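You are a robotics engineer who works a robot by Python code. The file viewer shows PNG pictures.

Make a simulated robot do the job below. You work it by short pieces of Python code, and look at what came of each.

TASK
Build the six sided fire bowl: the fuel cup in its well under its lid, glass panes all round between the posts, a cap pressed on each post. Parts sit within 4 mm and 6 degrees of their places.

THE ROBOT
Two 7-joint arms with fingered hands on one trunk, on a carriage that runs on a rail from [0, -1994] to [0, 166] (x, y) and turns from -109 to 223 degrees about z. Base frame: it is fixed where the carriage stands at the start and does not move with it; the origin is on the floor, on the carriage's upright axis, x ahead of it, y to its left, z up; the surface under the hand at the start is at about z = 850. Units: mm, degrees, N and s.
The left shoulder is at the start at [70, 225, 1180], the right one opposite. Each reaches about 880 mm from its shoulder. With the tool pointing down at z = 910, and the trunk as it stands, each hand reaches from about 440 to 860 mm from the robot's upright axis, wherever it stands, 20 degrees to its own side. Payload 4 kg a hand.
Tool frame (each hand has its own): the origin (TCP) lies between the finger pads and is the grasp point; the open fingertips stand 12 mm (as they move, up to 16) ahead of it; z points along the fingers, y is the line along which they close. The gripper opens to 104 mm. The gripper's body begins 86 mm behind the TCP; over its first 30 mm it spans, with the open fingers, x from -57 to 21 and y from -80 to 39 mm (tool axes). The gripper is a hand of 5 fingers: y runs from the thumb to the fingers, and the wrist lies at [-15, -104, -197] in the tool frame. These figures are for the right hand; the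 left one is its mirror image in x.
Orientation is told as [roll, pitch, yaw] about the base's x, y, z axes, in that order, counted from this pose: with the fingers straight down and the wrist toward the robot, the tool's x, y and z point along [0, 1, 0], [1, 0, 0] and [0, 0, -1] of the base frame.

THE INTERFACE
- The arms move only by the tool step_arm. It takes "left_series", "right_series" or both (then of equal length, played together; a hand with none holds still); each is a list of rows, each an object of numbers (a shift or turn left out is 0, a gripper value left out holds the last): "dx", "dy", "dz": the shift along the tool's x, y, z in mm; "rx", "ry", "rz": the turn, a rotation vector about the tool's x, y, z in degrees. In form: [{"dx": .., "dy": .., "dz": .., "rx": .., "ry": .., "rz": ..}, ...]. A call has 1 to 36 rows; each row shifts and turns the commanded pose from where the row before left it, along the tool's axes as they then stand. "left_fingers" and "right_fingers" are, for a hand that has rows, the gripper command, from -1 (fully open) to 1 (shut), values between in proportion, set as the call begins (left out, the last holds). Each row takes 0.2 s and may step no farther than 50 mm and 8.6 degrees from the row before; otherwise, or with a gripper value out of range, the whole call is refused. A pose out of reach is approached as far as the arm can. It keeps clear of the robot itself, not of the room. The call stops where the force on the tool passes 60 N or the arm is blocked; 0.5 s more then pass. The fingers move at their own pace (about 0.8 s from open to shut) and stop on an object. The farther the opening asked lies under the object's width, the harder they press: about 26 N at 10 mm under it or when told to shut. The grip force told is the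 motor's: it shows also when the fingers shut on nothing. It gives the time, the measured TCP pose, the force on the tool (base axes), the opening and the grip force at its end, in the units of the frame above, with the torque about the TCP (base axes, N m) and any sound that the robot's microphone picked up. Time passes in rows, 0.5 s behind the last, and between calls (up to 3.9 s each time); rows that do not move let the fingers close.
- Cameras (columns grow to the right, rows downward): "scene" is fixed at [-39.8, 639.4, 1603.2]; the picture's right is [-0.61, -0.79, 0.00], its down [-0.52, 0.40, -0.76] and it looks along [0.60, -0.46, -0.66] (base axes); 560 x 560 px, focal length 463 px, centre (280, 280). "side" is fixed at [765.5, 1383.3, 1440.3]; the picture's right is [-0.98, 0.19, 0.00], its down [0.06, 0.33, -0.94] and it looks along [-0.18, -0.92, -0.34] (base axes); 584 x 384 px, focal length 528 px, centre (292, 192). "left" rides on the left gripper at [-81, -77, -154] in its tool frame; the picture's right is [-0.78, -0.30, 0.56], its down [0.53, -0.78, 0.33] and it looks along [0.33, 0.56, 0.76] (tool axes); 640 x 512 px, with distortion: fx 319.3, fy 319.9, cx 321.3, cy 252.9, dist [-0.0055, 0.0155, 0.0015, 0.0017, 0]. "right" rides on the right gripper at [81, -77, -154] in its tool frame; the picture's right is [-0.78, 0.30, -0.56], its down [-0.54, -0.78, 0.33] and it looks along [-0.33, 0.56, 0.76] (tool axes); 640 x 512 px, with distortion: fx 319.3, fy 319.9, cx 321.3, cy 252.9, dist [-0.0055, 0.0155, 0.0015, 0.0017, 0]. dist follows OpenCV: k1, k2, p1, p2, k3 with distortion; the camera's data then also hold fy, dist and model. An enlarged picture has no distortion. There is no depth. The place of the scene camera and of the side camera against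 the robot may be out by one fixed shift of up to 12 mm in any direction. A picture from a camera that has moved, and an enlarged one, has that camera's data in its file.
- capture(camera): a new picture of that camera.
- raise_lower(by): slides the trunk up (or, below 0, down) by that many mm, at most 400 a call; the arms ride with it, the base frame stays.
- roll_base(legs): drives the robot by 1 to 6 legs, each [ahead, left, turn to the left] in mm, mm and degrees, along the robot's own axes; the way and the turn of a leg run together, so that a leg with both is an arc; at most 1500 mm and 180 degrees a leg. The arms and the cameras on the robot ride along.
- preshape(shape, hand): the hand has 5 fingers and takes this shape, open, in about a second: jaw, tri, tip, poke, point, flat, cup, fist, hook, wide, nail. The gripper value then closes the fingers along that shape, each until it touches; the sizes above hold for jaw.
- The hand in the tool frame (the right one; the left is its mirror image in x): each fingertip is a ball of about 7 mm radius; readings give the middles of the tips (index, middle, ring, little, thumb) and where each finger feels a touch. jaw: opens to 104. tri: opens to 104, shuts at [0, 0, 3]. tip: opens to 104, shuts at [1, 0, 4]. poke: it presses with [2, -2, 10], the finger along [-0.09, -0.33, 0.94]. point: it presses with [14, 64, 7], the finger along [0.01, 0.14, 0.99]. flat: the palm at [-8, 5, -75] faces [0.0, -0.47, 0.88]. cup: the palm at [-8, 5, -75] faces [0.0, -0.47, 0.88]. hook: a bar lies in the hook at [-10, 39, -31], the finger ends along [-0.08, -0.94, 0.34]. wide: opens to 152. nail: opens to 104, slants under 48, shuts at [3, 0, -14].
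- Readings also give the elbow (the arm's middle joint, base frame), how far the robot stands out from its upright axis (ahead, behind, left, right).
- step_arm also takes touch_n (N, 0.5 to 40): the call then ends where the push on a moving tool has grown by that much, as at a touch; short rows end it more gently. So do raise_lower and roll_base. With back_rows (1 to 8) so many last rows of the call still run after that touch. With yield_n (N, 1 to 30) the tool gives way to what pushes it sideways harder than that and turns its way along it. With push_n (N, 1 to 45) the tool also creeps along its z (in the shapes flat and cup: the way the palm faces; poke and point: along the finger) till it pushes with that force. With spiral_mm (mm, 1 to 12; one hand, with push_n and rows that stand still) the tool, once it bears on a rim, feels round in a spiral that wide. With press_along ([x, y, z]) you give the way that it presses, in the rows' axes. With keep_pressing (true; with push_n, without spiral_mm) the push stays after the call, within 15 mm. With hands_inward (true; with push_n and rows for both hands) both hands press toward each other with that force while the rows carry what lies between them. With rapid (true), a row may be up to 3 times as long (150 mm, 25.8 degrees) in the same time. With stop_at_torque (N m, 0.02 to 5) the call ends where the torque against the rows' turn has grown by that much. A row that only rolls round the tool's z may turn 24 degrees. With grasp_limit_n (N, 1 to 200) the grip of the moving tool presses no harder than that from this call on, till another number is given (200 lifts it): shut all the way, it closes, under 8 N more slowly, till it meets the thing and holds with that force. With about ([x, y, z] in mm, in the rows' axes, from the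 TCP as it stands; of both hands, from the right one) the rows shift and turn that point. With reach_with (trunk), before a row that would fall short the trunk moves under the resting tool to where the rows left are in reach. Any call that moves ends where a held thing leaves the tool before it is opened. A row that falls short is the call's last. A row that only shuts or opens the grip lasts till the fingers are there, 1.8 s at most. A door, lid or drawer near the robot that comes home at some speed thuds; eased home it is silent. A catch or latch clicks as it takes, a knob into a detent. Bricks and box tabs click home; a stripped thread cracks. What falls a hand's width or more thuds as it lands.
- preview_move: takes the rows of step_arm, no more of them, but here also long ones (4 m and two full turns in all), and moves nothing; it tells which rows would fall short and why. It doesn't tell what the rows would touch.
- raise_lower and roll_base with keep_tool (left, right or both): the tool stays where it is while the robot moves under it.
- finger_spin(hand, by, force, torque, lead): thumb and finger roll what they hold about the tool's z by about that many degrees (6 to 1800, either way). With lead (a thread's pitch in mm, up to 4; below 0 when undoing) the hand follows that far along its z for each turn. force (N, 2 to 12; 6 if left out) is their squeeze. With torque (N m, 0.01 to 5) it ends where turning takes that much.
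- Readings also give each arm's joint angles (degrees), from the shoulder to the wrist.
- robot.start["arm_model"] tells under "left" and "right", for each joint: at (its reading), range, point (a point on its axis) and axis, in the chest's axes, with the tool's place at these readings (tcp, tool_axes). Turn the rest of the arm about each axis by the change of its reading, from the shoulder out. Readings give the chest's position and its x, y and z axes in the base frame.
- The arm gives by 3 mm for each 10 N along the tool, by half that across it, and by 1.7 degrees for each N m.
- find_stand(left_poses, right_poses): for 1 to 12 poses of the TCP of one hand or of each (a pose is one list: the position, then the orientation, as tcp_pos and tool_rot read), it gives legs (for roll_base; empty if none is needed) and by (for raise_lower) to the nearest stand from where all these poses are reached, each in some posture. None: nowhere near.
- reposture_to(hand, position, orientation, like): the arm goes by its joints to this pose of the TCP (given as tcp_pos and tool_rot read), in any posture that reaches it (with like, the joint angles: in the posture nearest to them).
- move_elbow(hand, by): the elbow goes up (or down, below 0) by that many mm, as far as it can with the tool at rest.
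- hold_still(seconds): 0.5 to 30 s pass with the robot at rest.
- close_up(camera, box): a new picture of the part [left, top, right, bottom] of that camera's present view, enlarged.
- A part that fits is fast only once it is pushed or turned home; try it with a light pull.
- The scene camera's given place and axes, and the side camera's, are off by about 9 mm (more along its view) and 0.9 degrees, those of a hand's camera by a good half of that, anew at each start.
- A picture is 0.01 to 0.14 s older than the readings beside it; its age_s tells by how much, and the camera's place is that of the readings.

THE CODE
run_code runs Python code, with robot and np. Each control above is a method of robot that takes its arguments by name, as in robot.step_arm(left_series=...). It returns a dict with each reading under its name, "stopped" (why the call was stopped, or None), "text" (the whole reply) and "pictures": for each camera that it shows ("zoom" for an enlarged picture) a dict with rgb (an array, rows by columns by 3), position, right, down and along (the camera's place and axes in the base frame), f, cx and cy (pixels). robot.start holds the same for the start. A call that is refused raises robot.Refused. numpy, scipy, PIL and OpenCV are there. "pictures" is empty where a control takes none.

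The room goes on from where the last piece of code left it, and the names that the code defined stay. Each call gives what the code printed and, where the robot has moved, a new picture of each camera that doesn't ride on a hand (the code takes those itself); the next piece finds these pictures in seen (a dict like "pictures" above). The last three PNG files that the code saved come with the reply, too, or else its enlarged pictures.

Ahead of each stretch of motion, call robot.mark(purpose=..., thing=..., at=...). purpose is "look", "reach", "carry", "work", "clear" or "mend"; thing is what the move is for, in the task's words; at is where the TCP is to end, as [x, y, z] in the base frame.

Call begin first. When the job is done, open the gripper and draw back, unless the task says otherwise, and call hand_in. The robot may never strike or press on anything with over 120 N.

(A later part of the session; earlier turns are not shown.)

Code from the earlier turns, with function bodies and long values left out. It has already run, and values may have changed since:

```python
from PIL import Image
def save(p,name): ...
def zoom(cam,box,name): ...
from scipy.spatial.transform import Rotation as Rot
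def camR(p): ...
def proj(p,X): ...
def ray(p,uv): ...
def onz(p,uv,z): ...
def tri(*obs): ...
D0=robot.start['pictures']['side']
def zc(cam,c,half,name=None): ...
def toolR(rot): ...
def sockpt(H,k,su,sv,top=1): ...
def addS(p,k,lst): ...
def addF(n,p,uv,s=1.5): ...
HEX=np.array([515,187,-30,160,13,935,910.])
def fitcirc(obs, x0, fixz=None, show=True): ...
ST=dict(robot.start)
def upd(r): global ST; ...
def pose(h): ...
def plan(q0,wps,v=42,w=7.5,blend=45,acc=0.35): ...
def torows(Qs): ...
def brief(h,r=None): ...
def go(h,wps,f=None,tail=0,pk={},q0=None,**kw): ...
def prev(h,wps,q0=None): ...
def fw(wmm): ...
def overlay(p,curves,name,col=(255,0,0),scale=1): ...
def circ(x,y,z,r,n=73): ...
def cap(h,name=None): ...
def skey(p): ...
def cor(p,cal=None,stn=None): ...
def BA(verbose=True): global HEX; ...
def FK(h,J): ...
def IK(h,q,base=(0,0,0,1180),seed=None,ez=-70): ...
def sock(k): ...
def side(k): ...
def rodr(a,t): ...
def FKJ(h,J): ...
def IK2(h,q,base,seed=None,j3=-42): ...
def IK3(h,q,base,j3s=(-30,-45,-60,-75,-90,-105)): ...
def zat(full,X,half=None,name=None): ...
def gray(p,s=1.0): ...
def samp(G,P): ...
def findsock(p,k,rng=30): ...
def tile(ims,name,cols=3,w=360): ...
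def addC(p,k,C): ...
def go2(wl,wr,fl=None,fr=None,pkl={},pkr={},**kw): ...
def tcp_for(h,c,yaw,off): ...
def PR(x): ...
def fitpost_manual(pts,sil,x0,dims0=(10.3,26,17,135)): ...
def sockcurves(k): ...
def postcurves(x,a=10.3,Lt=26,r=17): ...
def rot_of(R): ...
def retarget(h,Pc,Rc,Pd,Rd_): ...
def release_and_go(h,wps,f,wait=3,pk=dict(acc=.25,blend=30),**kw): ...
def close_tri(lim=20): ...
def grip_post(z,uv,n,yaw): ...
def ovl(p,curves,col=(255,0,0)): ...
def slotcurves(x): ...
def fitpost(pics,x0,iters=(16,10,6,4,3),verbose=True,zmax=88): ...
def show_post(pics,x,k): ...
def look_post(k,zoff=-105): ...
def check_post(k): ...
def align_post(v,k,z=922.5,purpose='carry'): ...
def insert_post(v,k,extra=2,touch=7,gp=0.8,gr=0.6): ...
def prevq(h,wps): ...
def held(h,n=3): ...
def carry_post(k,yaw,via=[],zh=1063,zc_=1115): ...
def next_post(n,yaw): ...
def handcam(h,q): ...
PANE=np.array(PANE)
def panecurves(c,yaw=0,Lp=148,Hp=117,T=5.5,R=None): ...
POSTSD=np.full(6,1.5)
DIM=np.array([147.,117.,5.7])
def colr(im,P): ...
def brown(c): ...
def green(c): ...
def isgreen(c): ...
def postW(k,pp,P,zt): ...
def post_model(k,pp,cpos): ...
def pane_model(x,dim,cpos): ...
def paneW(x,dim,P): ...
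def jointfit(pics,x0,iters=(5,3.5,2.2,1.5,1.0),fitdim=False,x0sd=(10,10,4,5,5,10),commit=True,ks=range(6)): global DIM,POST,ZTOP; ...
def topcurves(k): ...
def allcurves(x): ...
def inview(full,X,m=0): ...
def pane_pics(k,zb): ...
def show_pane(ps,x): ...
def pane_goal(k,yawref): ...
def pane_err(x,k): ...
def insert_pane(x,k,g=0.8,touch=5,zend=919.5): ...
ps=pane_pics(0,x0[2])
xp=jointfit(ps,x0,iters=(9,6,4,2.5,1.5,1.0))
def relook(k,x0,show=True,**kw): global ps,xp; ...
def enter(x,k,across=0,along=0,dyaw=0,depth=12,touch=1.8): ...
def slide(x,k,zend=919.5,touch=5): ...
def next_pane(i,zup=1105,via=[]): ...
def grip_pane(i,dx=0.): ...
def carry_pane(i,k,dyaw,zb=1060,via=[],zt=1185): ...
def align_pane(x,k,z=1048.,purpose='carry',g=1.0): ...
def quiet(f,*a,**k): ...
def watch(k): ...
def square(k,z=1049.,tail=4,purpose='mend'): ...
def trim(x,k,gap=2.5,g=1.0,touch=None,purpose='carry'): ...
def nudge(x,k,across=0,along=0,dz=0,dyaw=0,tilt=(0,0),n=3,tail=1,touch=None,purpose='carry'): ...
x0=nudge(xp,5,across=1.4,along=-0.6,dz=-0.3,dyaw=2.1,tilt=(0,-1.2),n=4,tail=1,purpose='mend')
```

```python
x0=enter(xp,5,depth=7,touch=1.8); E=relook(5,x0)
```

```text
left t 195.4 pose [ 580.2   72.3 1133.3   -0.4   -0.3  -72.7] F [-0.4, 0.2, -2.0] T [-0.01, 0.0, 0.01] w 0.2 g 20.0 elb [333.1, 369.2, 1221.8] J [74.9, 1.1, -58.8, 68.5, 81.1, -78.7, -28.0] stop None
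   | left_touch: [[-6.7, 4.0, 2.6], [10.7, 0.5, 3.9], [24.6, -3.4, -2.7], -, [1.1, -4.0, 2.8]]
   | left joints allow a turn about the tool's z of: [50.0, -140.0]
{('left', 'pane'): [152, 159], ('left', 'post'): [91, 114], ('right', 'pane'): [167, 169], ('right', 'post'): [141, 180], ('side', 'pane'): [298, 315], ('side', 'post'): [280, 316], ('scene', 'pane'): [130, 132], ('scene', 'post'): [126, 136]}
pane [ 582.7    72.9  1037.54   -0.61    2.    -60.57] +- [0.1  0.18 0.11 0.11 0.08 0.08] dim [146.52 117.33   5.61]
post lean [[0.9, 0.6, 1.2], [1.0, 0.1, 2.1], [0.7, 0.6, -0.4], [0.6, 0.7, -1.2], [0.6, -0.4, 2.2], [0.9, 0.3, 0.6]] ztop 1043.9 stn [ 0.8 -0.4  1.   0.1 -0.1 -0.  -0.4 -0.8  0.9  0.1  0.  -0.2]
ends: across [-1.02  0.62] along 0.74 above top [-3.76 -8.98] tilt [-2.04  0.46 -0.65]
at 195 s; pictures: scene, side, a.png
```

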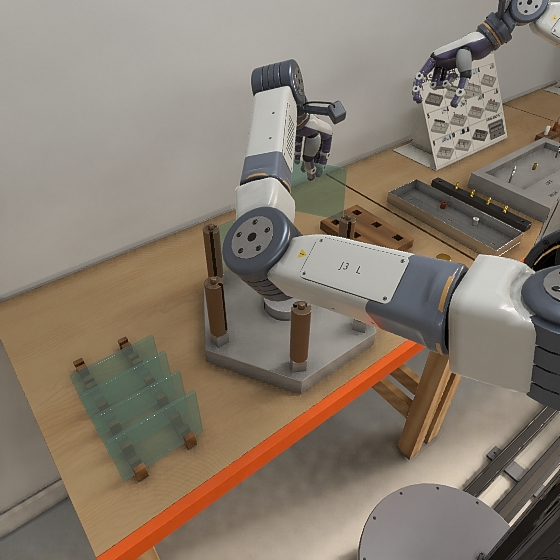

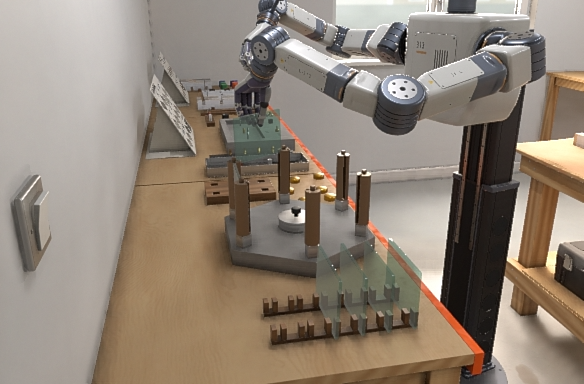

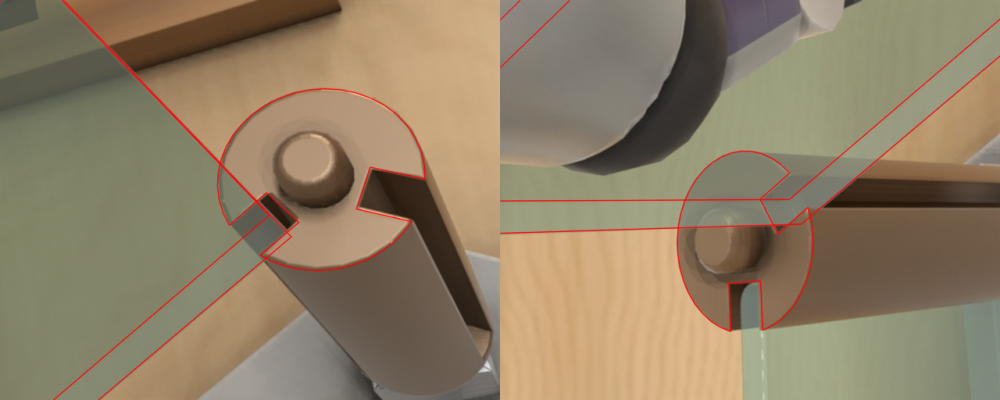

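```python
def seated(k):
    Lx=cap('left'); ims=[zat(Lx,np.r_[sock(j),1044],75)['rgb'] for j in(k,k+1) if inview(Lx,np.r_[sock(j),1044],-10)]
    d=zat(D0,np.r_[side(k),990],70); yaw=HEX[2]+30+60*k; ims.append(ovl(d,panecurves([*side(k),923.5],yaw,Lp=146.5)))
    tile(ims,'a.png',cols=3,w=380)
x0=slide(xp,5); print(x0); seated(5)
```

```text
left t 201.1 pose [ 577.4   68.7 1020.2    1.3   -0.3  -72.2] F [-0.6, 0.3, -2.5] T [-0.01, 0.03, 0.01] w 0.0 g 20.2 elb [310.2, 373.5, 1159.5] J [64.1, 2.7, -63.0, 69.9, 74.1, -69.5, -31.9] stop stopped in row 25 (left hand): the force on the tool changed by as much as was asked; the commanded pose now lies on the row's line, as far along as the tool got
   | left_touch: [[-5.8, 4.1, 2.6], [11.6, -0.2, 3.3], [25.4, -3.3, -2.1], -, [1.4, -3.7, 3.0]]
   | left joints allow a turn about the tool's z of: [50.0, -120.0]
   | stopped in row 25 (left hand): the force on the tool changed by as much as was asked; the commanded pose now lies on the row's line, as far along as the tool got
[581.67  72.32 924.44   0.     0.   -60.02]
at 201 s; pictures: scene, side, a.png
```

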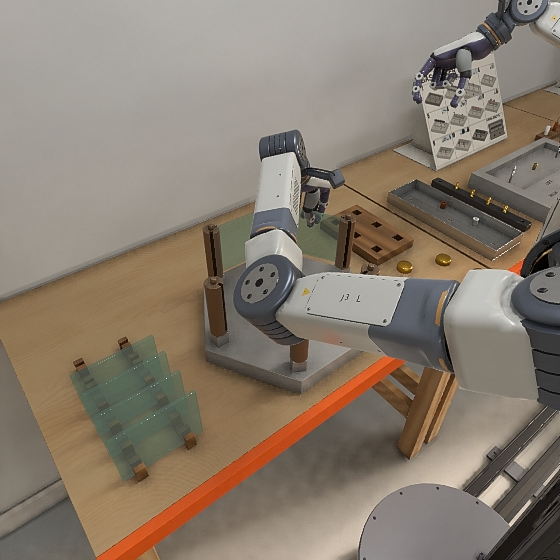

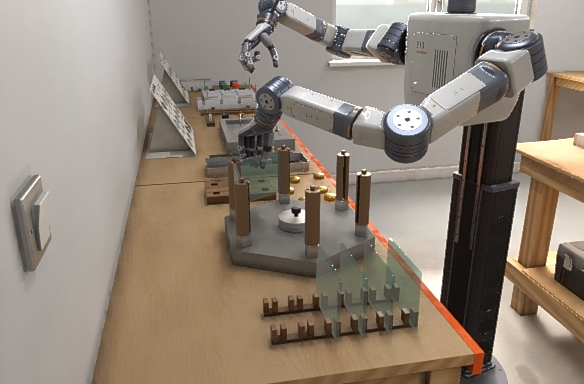

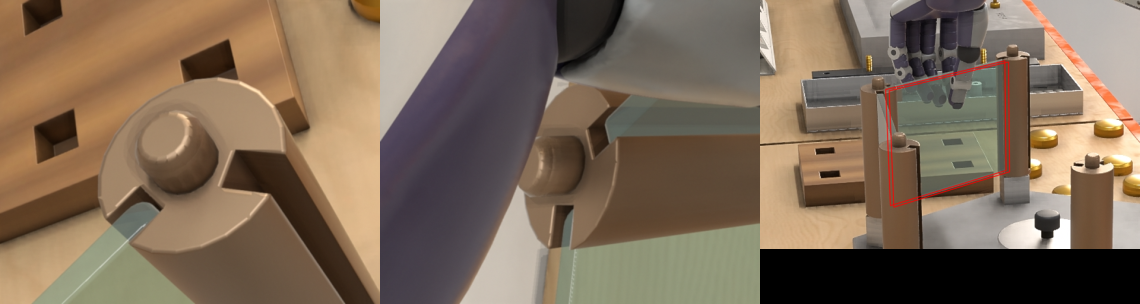

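```python
GP,GY=0.,0.
def next_pane(i,zup=1105,via=[]):
    q=pose('left'); g=PANE[i][:2]+[-0.5,-4.]
    robot.mark(purpose='reach',thing='glass pane',at=[float(g[0]),float(g[1]),952])
    wps=[[q[0],q[1],zup,q[3]*.5,q[4],q[5],24]]+via+[[*g,1085,0,GP,GY,42],[*g,951,0,GP,GY,17]]
    if not prevq('left',wps): return False
    release_and_go('left',wps,fw(33),wait=2)
    Lx=cap('left'); z=zc('left',(400,290),130); d=zat(D0,[g[0],556,960],60); cs=panecurves([*PANE[i][:2],857.5],Lp=146.5)
    tile([ovl(z,cs),ovl(d,cs)],'a.png',cols=2,w=500); return True
if next_pane(2):
    q=pose('left'); prevq('left',[[q[0],q[1],1185,0,0,0],[*side(1),1185,0,0,53],[*side(1),1018,0,0,53]])
```

```text
['every row is in reach']
left t 207.7 pose [529.3 553.  951.8  -0.1   0.1  -0.1] F [-0.8, -0.1, 0.1] T [0.03, 0.0, 0.0] w 33.1 g 0.1 elb [106.7, 584.9, 1153.7] J [45.4, 51.7, -47.9, 83.0, 59.5, -54.2, 7.4] stop None
   | left joints allow a turn about the tool's z of: [80.0, -150.0]
['every row is in reach']
at 208 s; pictures: scene, side, a.png
```

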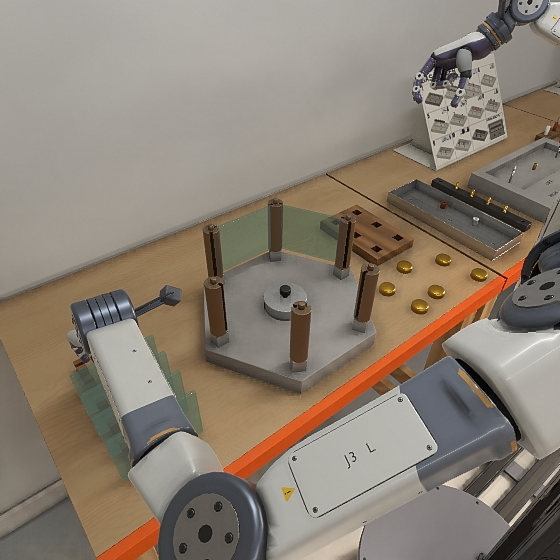

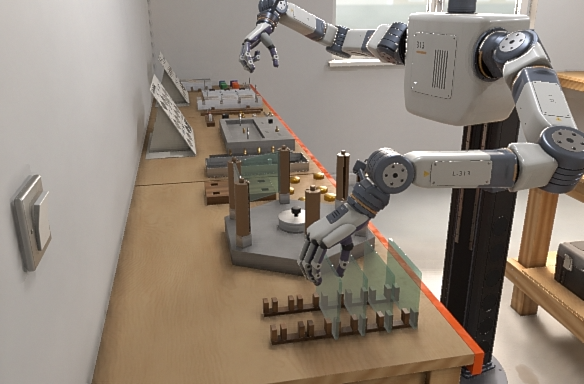

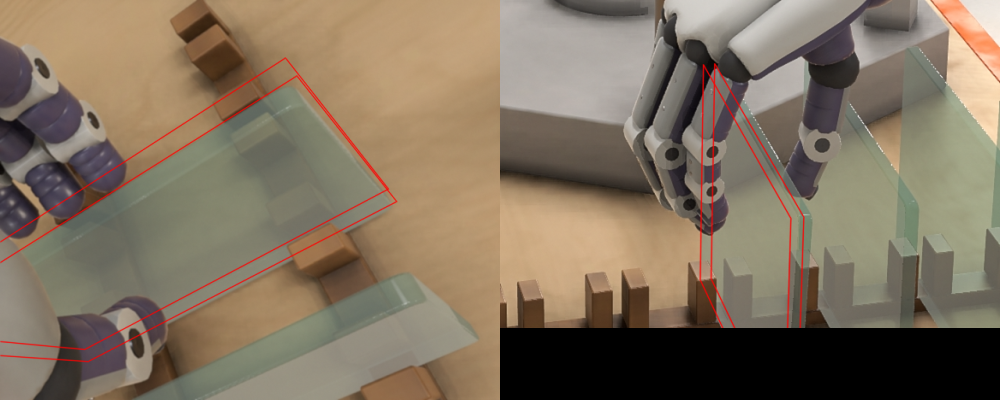

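```python
def grip_pane(i,dx=0.):
    q=pose('left'); a=q.copy(); a[0]+=dx
    rows=torows(np.array([q,a]))+[{'dx':0}]*6
    r=upd(robot.step_arm(left_series=rows,left_fingers=1,grasp_limit_n=20)); brief('left',r)
def carry_pane(i,k,dyaw,zb=1062,via=[],zt=1185,rel=7.):
    q=pose('left'); off=np.array([-1.5,PANE[i][1]-q[1]+0.6,857.5-q[2]]); o2=rodr([0,0,1],np.radians(dyaw))@off; t=side(k)+0.4-o2[:2]-[0.8,-0.6]; y=dyaw-rel
    wps=[[q[0],q[1],990,0,0,0,10],[q[0],q[1],zt,0,0,0,30]]+via+[[*t,zt,0,-1,y,36],[*t,zb-off[2],0,-1,y,9]]
    if not prevq('left',wps+[[*t,922-off[2],0,-1,y]]): return None
    robot.mark(purpose='carry',thing='glass pane',at=[float(t[0]),float(t[1]),float(923-off[2])])
    rows=[{'dx':0}]*1+torows(plan(q,wps,acc=.18,blend=50))+[{'dx':0}]*2; assert len(rows)<=36,len(rows)
    r=upd(robot.step_arm(left_series=rows)); brief('left',r)
    return np.r_[side(k),zb,0,0,dyaw]
grip_pane(2,-1.5)
if held('left'):
    x0=carry_pane(2,1,60)
    if x0 is not None: E=relook(1,x0,iters=(9,6,4,2.5,1.5,1.0)); show_pane(ps,xp)
```

```text
left t 209.6 pose [527.  554.8 951.1  -0.1   0.1  -0.2] F [-0.1, -0.9, 0.3] T [0.04, 0.01, -0.13] w 2.7 g 20.1 elb [101.8, 586.5, 1152.5] J [45.2, 51.9, -47.8, 83.3, 59.5, -54.2, 7.5] stop None
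   | left_mean force: [0.09, -0.06, 0.21]
   | left_touch: [[-6.2, 0.5, 4.1], [10.6, 0.9, 4.1], [28.0, 1.0, 1.4], [42.7, -0.1, -11.9], [0.0, -5.5, 2.0]]
   | right_mean force: [0.08, 0.06, -0.03]
   | left joints allow a turn about the tool's z of: [80.0, -150.0]
['every row is in reach']
left t 215.1 pose [ 584.6  318.7 1154.7   -0.1   -1.3   53.2] F [0.1, 0.1, -2.8] T [0.01, -0.01, 0.03] w 0.3 g 19.9 elb [297.2, 471.3, 1275.2] J [85.7, 20.0, -74.8, 87.7, 45.7, -109.6, 93.0] stop None
   | left_mean force: [0.0, 0.02, -2.85]
   | left_touch: [[-8.3, 2.6, 3.6], [9.7, 1.7, 2.8], [27.2, -0.9, 0.8], -, [1.4, -3.8, 2.5]]
   | right_mean force: [-0.34, 0.16, 0.34]
   | left joints allow a turn about the tool's z of: [180.0, -90.0]
{('left', 'pane'): [130, 133], ('left', 'post'): [79, 91], ('right', 'pane'): [142, 142], ('right', 'post'): [185, 203], ('side', 'pane'): [243, 256], ('side', 'post'): [270, 310], ('scene', 'post'): [61, 64]}
pane [ 585.5   316.75 1059.65   -1.81   -2.45   58.6 ] +- [0.13 0.3  0.13 0.15 0.11 0.12] dim [146.52 117.33   5.61]
post lean [[0.8, 0.4, 1.2], [0.6, 0.1, 1.8], [0.6, 0.4, 0.6], [0.5, 0.7, -1.2], [0.8, 0.0, 2.4], [1.0, 0.4, 0.6]] ztop 1043.9 stn [ 0.1 -0.6  0.1 -0.   0.2  0.1 -0.5 -0.9  0.3  0.2  0.  -0.3]
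ends: across [-2.83  0.5 ] along -4.72 above top [19.68 11.91] tilt [-3.04  0.3  -1.31]
at 215 s; pictures: scene, side, a.png, b.png
```

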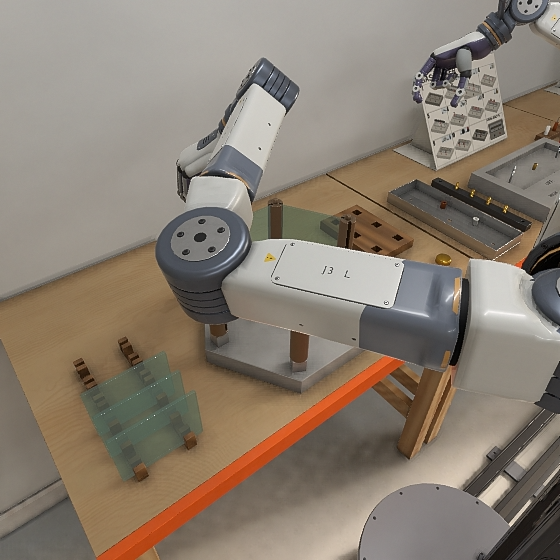

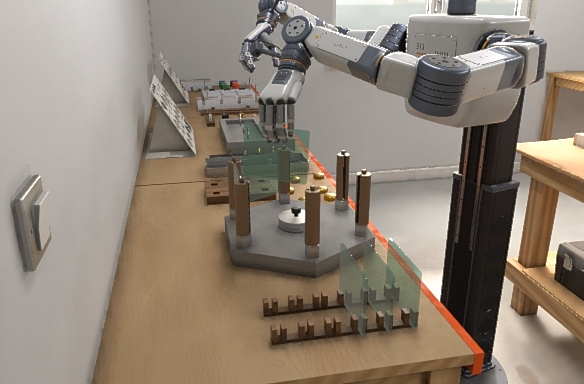

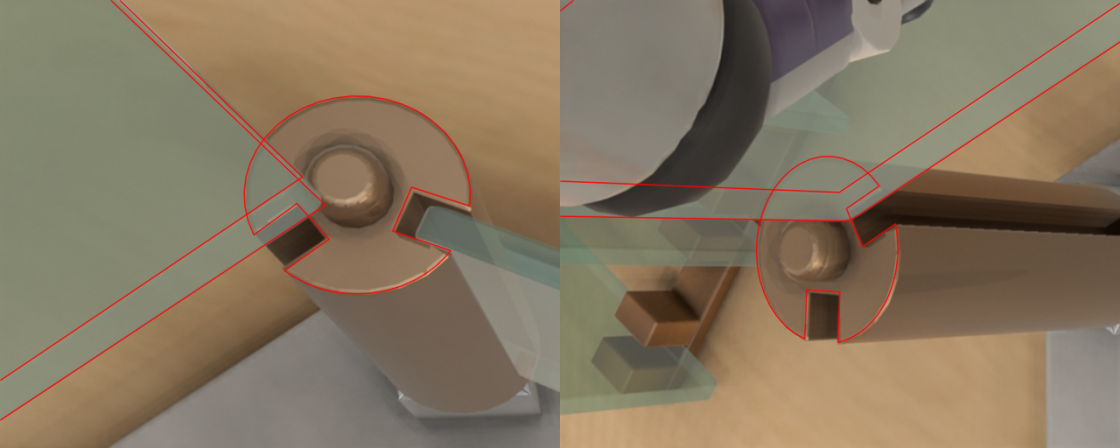

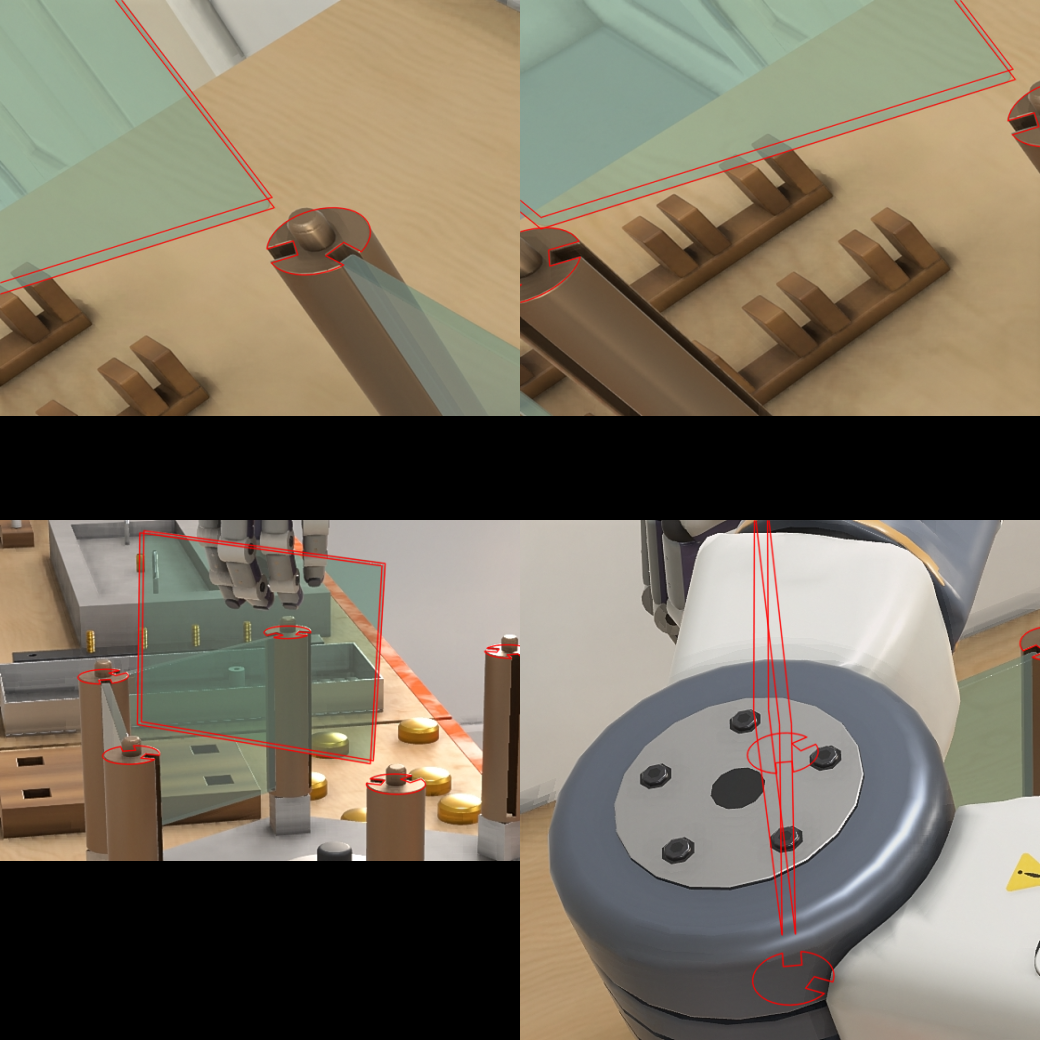

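```python
x0=align_pane(xp,1,z=1048.5,g=0.88); E=relook(1,x0)
```

```text
to [ 585.12  319.09 1143.53    2.58   -1.28   54.29]
left t 217.0 pose [ 586.2  320.5 1143.1    2.5   -1.4   54.5] F [-0.7, -0.5, -2.9] T [-0.01, 0.01, 0.02] w 0.9 g 19.8 elb [299.9, 469.1, 1310.9] J [92.1, 19.5, -86.1, 85.4, 54.0, -105.2, 97.9] stop None
   | left_touch: [[-7.2, 2.9, 3.2], [9.9, 1.0, 3.2], [29.1, -0.7, -0.1], -, [1.0, -4.9, 1.8]]
   | left joints allow a turn about the tool's z of: [170.0, -80.0]
{('left', 'pane'): [117, 126], ('left', 'post'): [63, 72], ('right', 'pane'): [150, 151], ('right', 'post'): [161, 181], ('side', 'pane'): [260, 268], ('side', 'post'): [267, 303], ('scene', 'post'): [59, 67]}
pane [ 582.92  319.25 1048.38   -0.13   -0.31   61.28] +- [0.12 0.3  0.13 0.16 0.11 0.13] dim [146.51 117.33   5.61]
post lean [[0.8, 0.3, 1.2], [0.6, -0.2, 1.7], [0.6, 0.5, 0.8], [0.5, 0.7, -1.3], [0.8, 0.3, 2.4], [1.2, 0.5, 0.6]] ztop 1043.8 stn [ 1.  -0.9  0.7 -0.1  0.1  0.1 -0.2 -0.7  0.2  0.2  0.1 -0.3]
ends: across [ 1.75 -2.12] along -1.21 above top [5.   4.16] tilt [-0.33 -0.04  1.52]
at 217 s; pictures: scene, side, a.png
```

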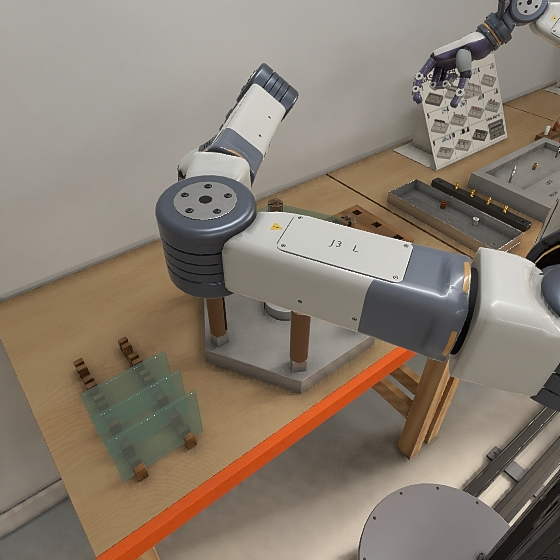

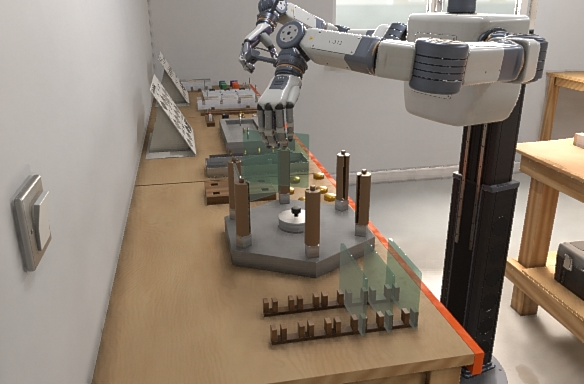

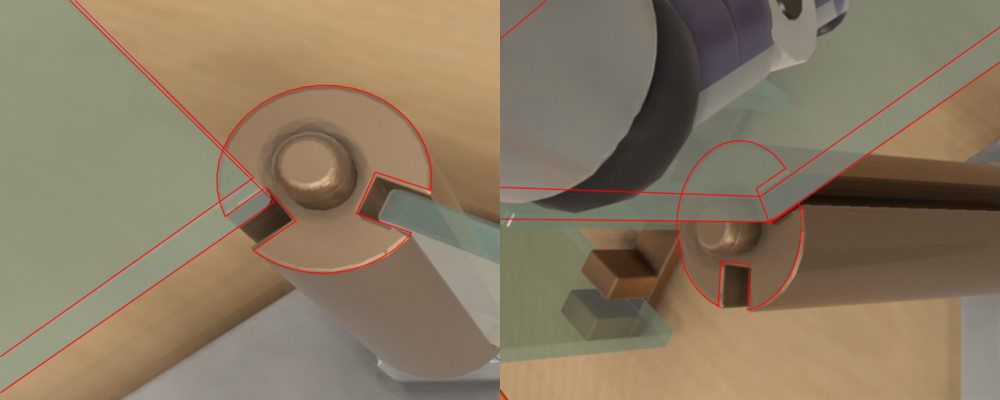

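```python
cv=allcurves(xp); Image.fromarray(ovl(ps[1],cv)).save('a.png'); save(ps[1],'b.png'); Image.fromarray(ovl(ps[2],cv)).save('c.png')
```

```text
at 217 s; pictures: a.png, b.png, c.png
```

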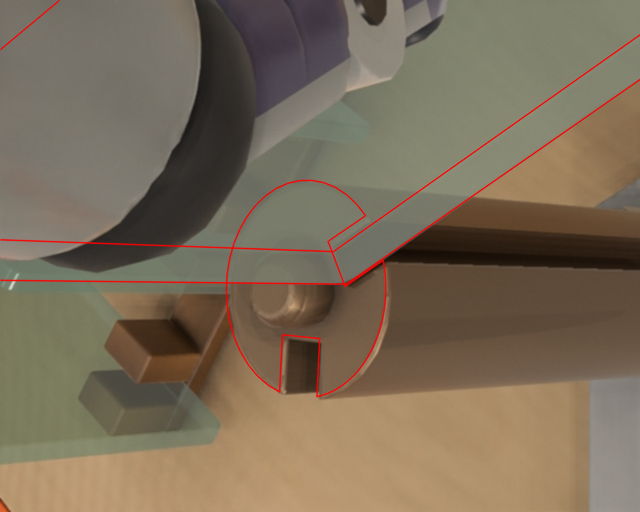

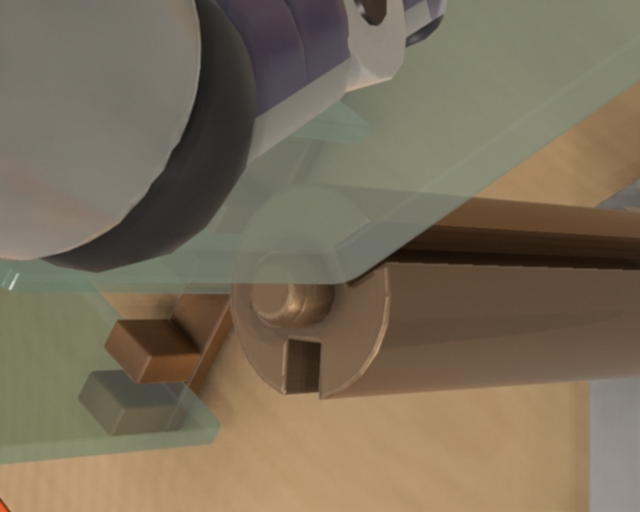

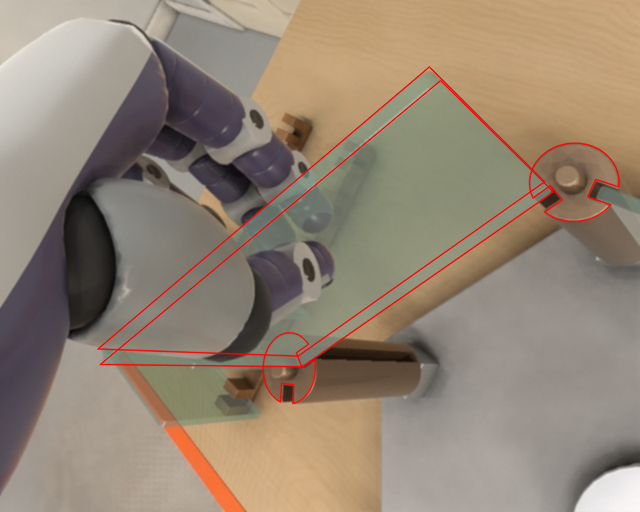

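```python
x0=trim(xp,1,gap=2.6,g=0.8); E=relook(1,x0)
```

```text
delta [-0.73  0.54 -1.56  0.   -0.   -1.21]
left t 217.6 pose [ 585.2  320.  1143.     2.5   -1.3   53.2] F [-1.1, -0.6, -3.1] T [-0.01, 0.0, 0.01] w 1.0 g 19.7 elb [301.3, 471.8, 1312.6] J [91.9, 20.2, -86.1, 86.2, 53.8, -104.6, 97.0] stop None
   | left_touch: [[-6.1, 3.5, 3.3], [9.3, 0.9, 2.3], [26.4, -1.3, -0.4], -, [1.0, -4.4, 3.4]]
   | left joints allow a turn about the tool's z of: [170.0, -80.0]
{('left', 'pane'): [142, 142], ('left', 'post'): [70, 80], ('right', 'pane'): [148, 152], ('right', 'post'): [163, 188], ('side', 'pane'): [269, 278], ('side', 'post'): [264, 300], ('scene', 'post'): [56, 63]}
pane [ 581.05  321.01 1047.55   -0.01    0.05   61.5 ] +- [0.11 0.3  0.13 0.16 0.1  0.13] dim [146.51 117.33   5.61]
post lean [[0.8, 0.3, 1.2], [0.6, -0.3, 1.6], [0.5, 0.3, 0.8], [0.4, 0.8, -1.3], [0.8, 0.4, 2.4], [1.2, 0.5, 0.7]] ztop 1043.8 stn [ 0.2 -1.1 -0.3 -0.1  0.2 -0.  -0.1 -0.7  0.3  0.2  0.1 -0.2]
ends: across [ 2.69 -1.67] along 1.3 above top [3.69 3.78] tilt [0.04 0.04 1.7 ]
at 218 s; pictures: scene, side, a.png
```

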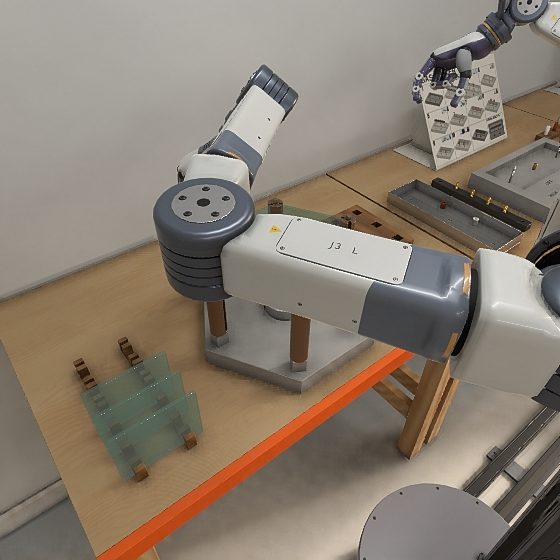

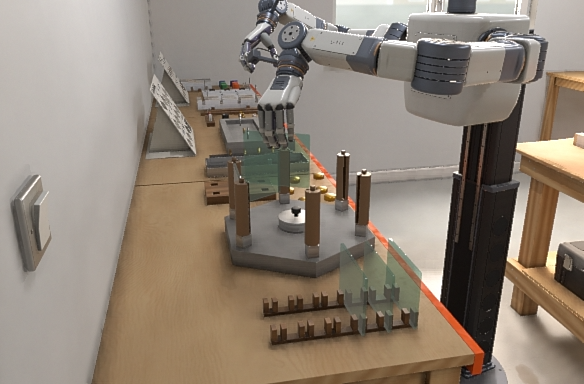

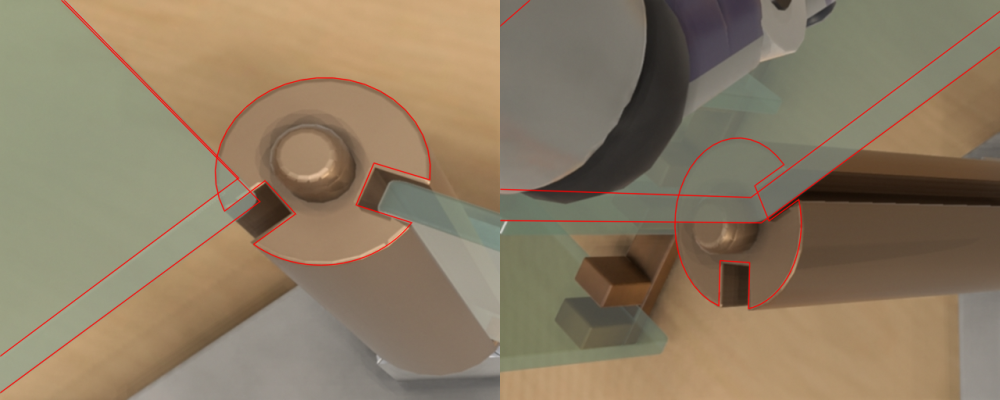

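```python
for i in range(2):
    r=upd(robot.hold_still(seconds=0.7)); watch(1)
cv=allcurves(xp); tile([ovl(p,cv) for p in ps[:2]],'a.png',cols=2,w=500)
```

```text
t 218.3 g 20.2 pane [ 580.42  320.36 1046.46    0.06    0.18   62.87] across [ 3.61 -4.4 ] along 1.5 tips [[-4.5, 8.1], [10.2, 6.3], [27.0, 2.9], [42.8, 4.9], [0.5, -9.0]] [True, True, True, False, True]
t 219.0 g 19.8 pane [ 580.47  320.17 1046.56    0.04    0.19   62.86] across [ 3.51 -4.56] along 1.3 tips [[-4.5, 8.1], [10.2, 6.3], [27.0, 2.9], [42.8, 4.9], [0.5, -9.0]] [True, True, True, False, True]
at 219 s; pictures: scene, side, a.png
```

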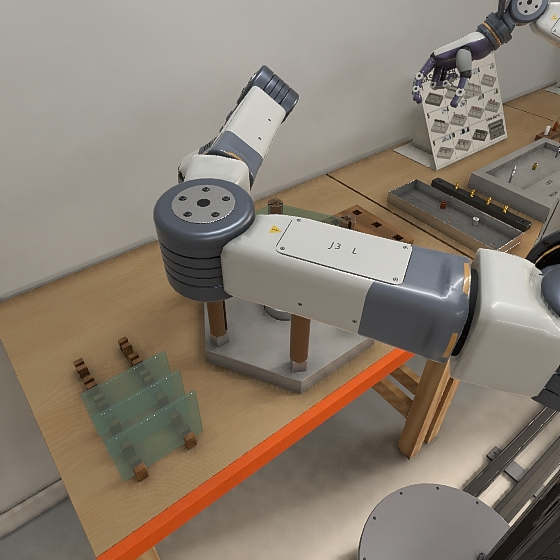

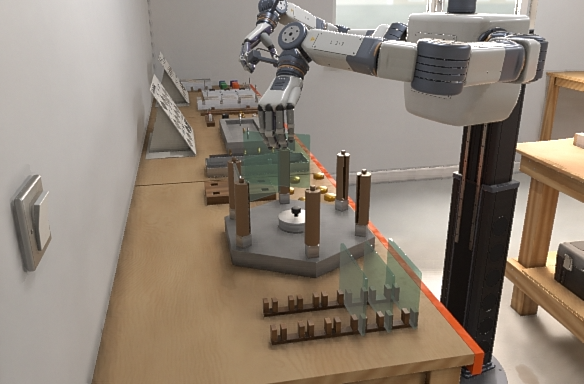

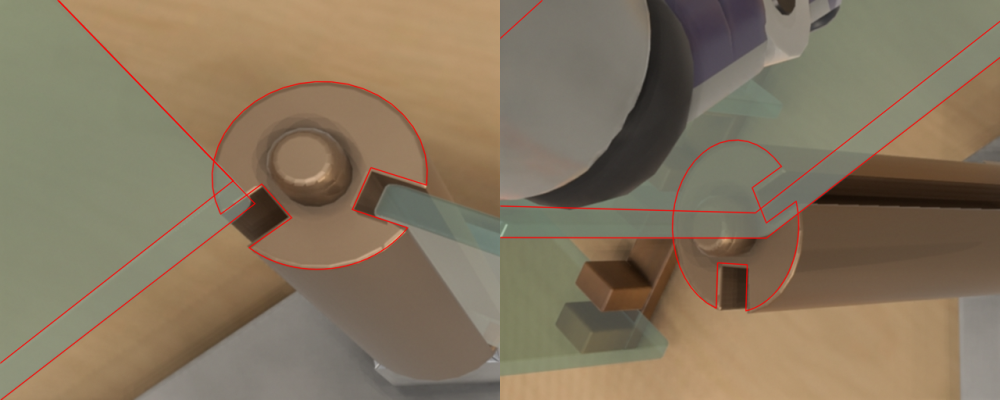

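```python
def fine(k,gt=0.7,gy=1.0,dz=0.,tail=3,purpose='carry'):
    E=quiet(pane_err,xp,k); ac=-E[:,0].mean(); al=-E[:,1].mean(); dy=-np.degrees((E[0,0]-E[1,0])/DIM[0]); print('fix',round(ac,2),round(al,2),round(dy,2))
    x0=nudge(xp,k,across=gt*ac,along=gt*al,dyaw=gy*dy,dz=dz,n=max(2,int(abs(dy)/0.9)+1),tail=tail,purpose=purpose); x0[5]+=dy; return relook(k,x0)
E=fine(1,dz=0.3); print(ST['left_fingertips'])
```

```text
fix 0.53 -1.34 -3.15
left t 220.5 pose [ 587.3  320.  1142.1    2.5   -1.2   49.9] F [-0.2, -0.3, -2.5] T [-0.03, -0.02, 0.02] w 1.0 g 20.2 elb [295.0, 478.4, 1309.9] J [91.8, 21.1, -86.1, 87.3, 53.4, -102.5, 94.4] stop None
   | left_mean force: [0.14, -0.1, -2.03]
   | left_touch: [[-6.9, 3.7, 4.0], [9.8, 0.4, 2.8], [26.2, -1.4, 0.2], -, [1.2, -4.7, 2.5]]
   | right_mean force: [-0.05, -0.38, 0.05]
   | left joints allow a turn about the tool's z of: [170.0, -80.0]
{('left', 'pane'): [157, 160], ('left', 'post'): [79, 91], ('right', 'pane'): [150, 152], ('right', 'post'): [193, 211], ('side', 'pane'): [256, 257], ('side', 'post'): [262, 305], ('scene', 'post'): [51, 55]}
pane [ 582.2   320.9  1046.53    0.03    0.2    59.48] +- [0.11 0.3  0.13 0.16 0.1  0.12] dim [146.51 117.33   5.61]
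post lean [[0.7, 0.3, 1.2], [0.5, -0.3, 0.9], [0.5, 0.0, 1.3], [0.5, 0.8, -1.3], [0.9, 0.6, 2.4], [1.4, 0.7, 0.9]] ztop 1043.7 stn [ 1.3 -0.8  0.8 -0.1  0.2 -0.1  0.1 -0.4  0.3  0.2  0.1 -0.2]
ends: across [0.68 1.66] along 0.29 above top [2.56 3.05] tilt [ 0.19  0.07 -0.38]
[[-4.5, 8.1, 3.7], [10.2, 6.3, 3.0], [27.0, 2.9, -0.4], [42.8, 4.9, -12.6], [0.5, -9.0, 3.1]]
at 221 s; pictures: scene, side, a.png
```

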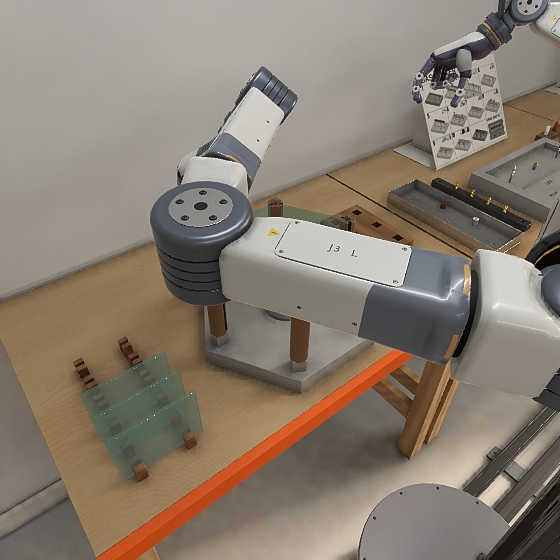

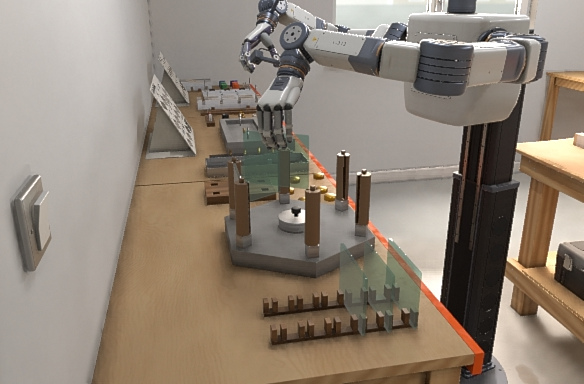

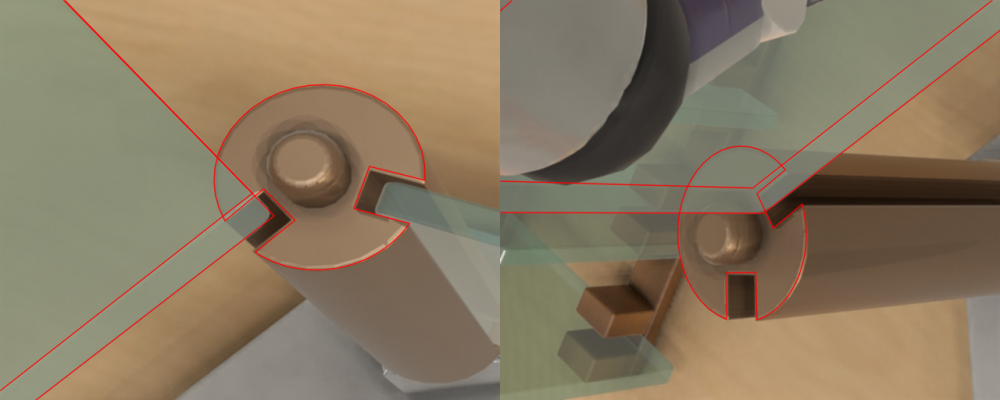

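```python
x0=nudge(xp,1,across=-0.6,dyaw=0.25,n=1,tail=3); E=relook(1,x0)
```

```text
left t 221.4 pose [ 587.   319.6 1142.1    2.6   -1.2   50.2] F [-0.4, -0.2, -3.2] T [0.0, -0.01, -0.02] w 1.0 g 19.9 elb [298.4, 477.3, 1309.3] J [91.8, 21.0, -86.0, 87.2, 53.4, -102.8, 94.7] stop None
   | left_mean force: [-0.03, 0.39, -2.3]
   | left_touch: [[-5.4, 2.7, 4.0], [9.5, 0.8, 2.7], [25.3, -2.1, -0.1], -, [1.4, -4.1, 4.1]]
   | right_mean force: [-0.26, -0.09, 0.06]
   | left joints allow a turn about the tool's z of: [170.0, -80.0]
{('left', 'pane'): [158, 162], ('left', 'post'): [77, 90], ('right', 'pane'): [151, 152], ('right', 'post'): [164, 182], ('side', 'pane'): [260, 264], ('side', 'post'): [267, 298], ('scene', 'post'): [52, 55]}
pane [ 581.79  320.19 1046.47    0.03    0.2    59.55] +- [0.12 0.3  0.13 0.16 0.1  0.12] dim [146.51 117.33   5.61]
post lean [[0.8, 0.4, 1.2], [0.4, -0.3, 0.7], [0.4, -0.2, 1.5], [0.5, 0.9, -1.3], [0.9, 0.6, 2.5], [1.4, 0.7, 0.9]] ztop 1043.7 stn [ 0.8 -0.5  0.1  0.   0.1 -0.3  0.  -0.4  0.4  0.2  0.1 -0.2]
ends: across [-0.04  1.01] along 0.31 above top [2.52 3.  ] tilt [ 0.19  0.08 -0.41]
at 221 s; pictures: scene, side, a.png
```

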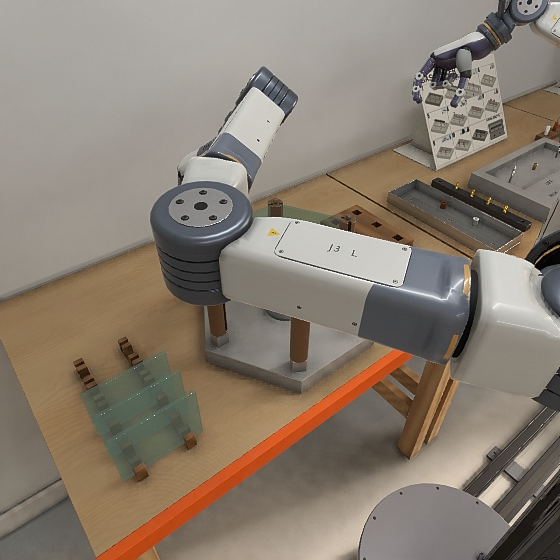

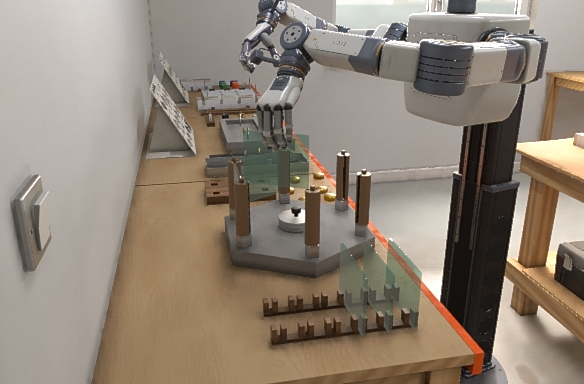

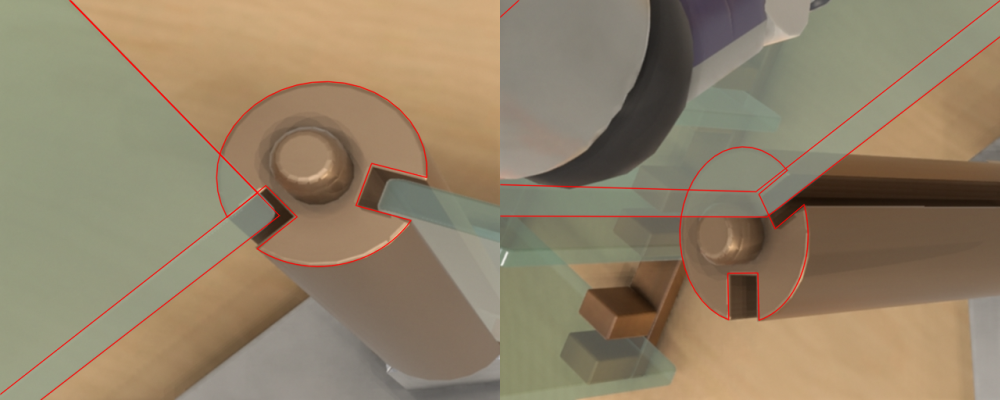

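```python
x0=enter(xp,1,across=-0.45,dyaw=0.15,depth=5,touch=1.6); E=relook(1,x0)
```

```text
left t 223.7 pose [ 584.1  319.9 1137.6    2.4   -1.2   50.3] F [-0.6, 0.1, -1.7] T [-0.03, -0.01, 0.01] w 0.6 g 20.0 elb [296.2, 474.8, 1306.1] J [91.2, 21.0, -86.1, 87.4, 53.0, -102.8, 95.2] stop stopped in row 8 (left hand): the force on the tool changed by as much as was asked; the commanded pose now lies on the row's line, as far along as the tool got
   | left_touch: [[-8.2, 3.1, 3.7], [10.5, 0.8, 2.6], [27.0, -1.1, -0.3], -, [0.0, -4.1, 2.9]]
   | left joints allow a turn about the tool's z of: [170.0, -90.0]
   | stopped in row 8 (left hand): the force on the tool changed by as much as was asked; the commanded pose now lies on the row's line, as far along as the tool got
{('left', 'pane'): [134, 137], ('left', 'post'): [76, 83], ('right', 'pane'): [161, 164], ('right', 'post'): [161, 182], ('side', 'pane'): [247, 254], ('side', 'post'): [267, 301], ('scene', 'post'): [51, 53]}
pane [ 585.18  315.38 1041.78   -2.55   -1.66   58.1 ] +- [0.12 0.3  0.14 0.16 0.11 0.12] dim [146.51 117.33   5.61]
post lean [[0.7, 0.5, 1.2], [1.6, -1.5, 0.6], [0.2, -0.1, 1.6], [0.4, 0.9, -1.3], [0.9, 0.6, 2.4], [1.3, 0.8, 0.9]] ztop 1043.8 stn [ 1.3  0.  -0.1 -0.   0.2  0.1 -0.  -0.4  0.2  0.2  0.1 -0.2]
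ends: across [-3.93  0.45] along -4.39 above top [ 1.48 -5.57] tilt [-2.74  1.33 -1.75]
at 224 s; pictures: scene, side, a.png
```

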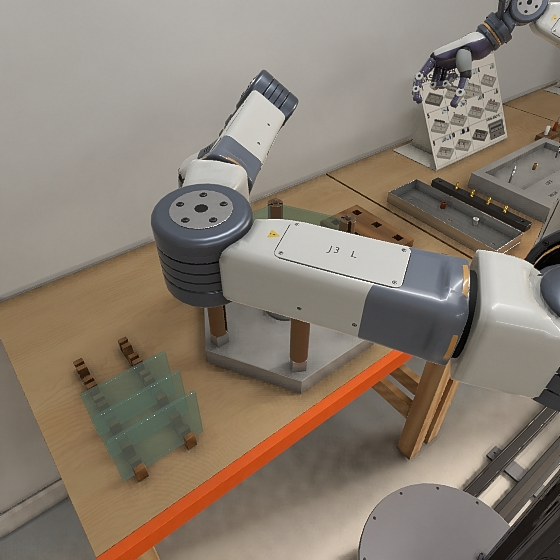

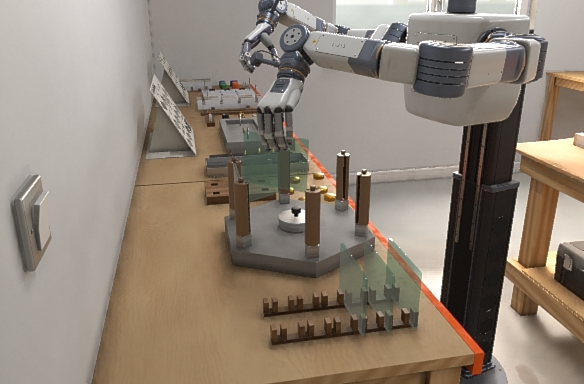

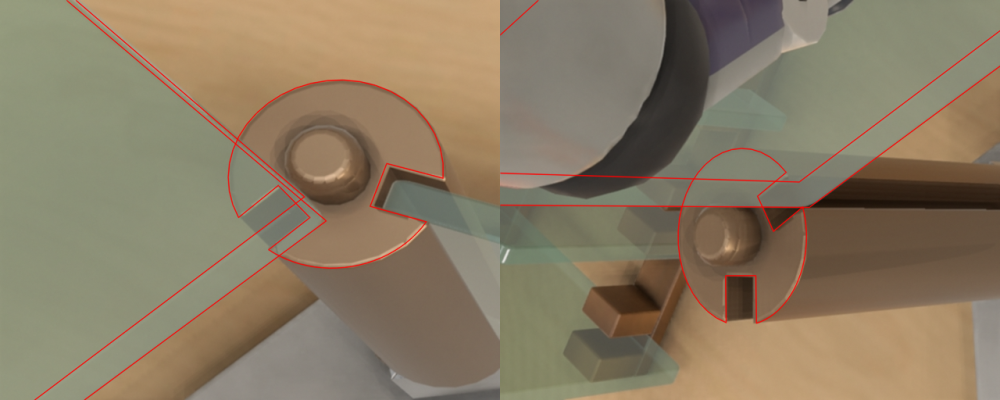

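```python
def recover(k,lift=2.6,tl=-0.6,ac_near=0.3,al=0.7):
    E=quiet(pane_err,xp,k); c,yaw=pane_goal(k,xp[5]); Rg=rodr([0,0,1],np.radians(yaw)); R=PR(xp); q=pose('left'); tv=Rot.from_matrix(Rg.T@R).as_rotvec(degrees=True)
    sg=1 if E[0,2]>E[1,2] else -1
    D1=Rot.from_rotvec(Rg@[tl*sg,0,0],degrees=True).as_matrix(); a=retarget('left',xp[:3],R,xp[:3]+Rg@[0,0.5*(al-E[:,1].mean()),lift],D1@R)
    dy=-np.degrees((E[0,0]-ac_near-E[1,0]+0.2)/DIM[0]); D2=Rot.from_rotvec(Rg@[tl*sg,-0.6*tv[1],0.9*dy],degrees=True).as_matrix()
    b=retarget('left',xp[:3],R,xp[:3]+Rg@[0.8*(0.25-E[:,0].mean()),0.75*(al-E[:,1].mean()),lift],D2@R)
    robot.mark(purpose='mend',thing='glass pane',at=[float(u) for u in b[:3]])
    r=upd(robot.step_arm(left_series=torows(np.array([q,(q+a)/2,a,a*.67+b*.33,a*.33+b*.67,b]))+[{'dx':0}]*4)); brief('left',r)
    return relook(k,np.r_[c,xp[2]+lift,xp[3],xp[4],yaw])
POSTSD[:]=1.0
E=recover(1); print(ST['left_fingertips'])
```

```text
left t 225.5 pose [ 581.6  321.6 1140.1    2.5   -2.1   51.8] F [-0.1, 0.0, -2.6] T [-0.02, -0.03, 0.0] w 1.0 g 20.3 elb [295.0, 476.9, 1308.4] J [91.4, 21.0, -86.1, 88.1, 52.6, -104.2, 96.8] stop None
   | left_mean force: [-0.03, -0.12, -2.48]
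   | left_touch: [[-8.7, 3.0, 3.5], [11.7, -0.3, 2.7], [26.1, -2.1, -1.3], -, [0.1, -3.9, 2.8]]
   | right_mean force: [0.06, 0.07, -0.09]
   | left joints allow a turn about the tool's z of: [180.0, -90.0]
{('left', 'pane'): [154, 156], ('left', 'post'): [74, 86], ('right', 'pane'): [154, 154], ('right', 'post'): [160, 181], ('side', 'pane'): [261, 274], ('side', 'post'): [272, 308], ('scene', 'post'): [48, 56]}
pane [ 579.14  320.05 1044.16   -0.44   -0.26   60.11] +- [0.12 0.34 0.15 0.16 0.1  0.12] dim [146.51 117.33   5.61]
post lean [[0.7, 0.4, 1.2], [0.4, -0.6, 0.4], [0.2, -0.1, 1.2], [0.4, 0.8, -1.3], [0.9, 0.6, 2.5], [1.3, 0.7, 0.9]] ztop 1043.8 stn [ 1.2 -1.5 -0.  -0.1  0.1 -0.  -0.1 -0.2  0.5  0.2  0.1 -0.2]
ends: across [-0.51 -1.09] along 2.45 above top [ 0.91 -0.23] tilt [-0.45  0.25  0.23]
[[-8.2, 6.6, 4.2], [11.6, 5.7, 3.8], [28.0, 3.4, 0.0], [42.8, 4.9, -12.6], [-0.9, -8.5, 3.3]]
at 226 s; pictures: scene, side, a.png
```

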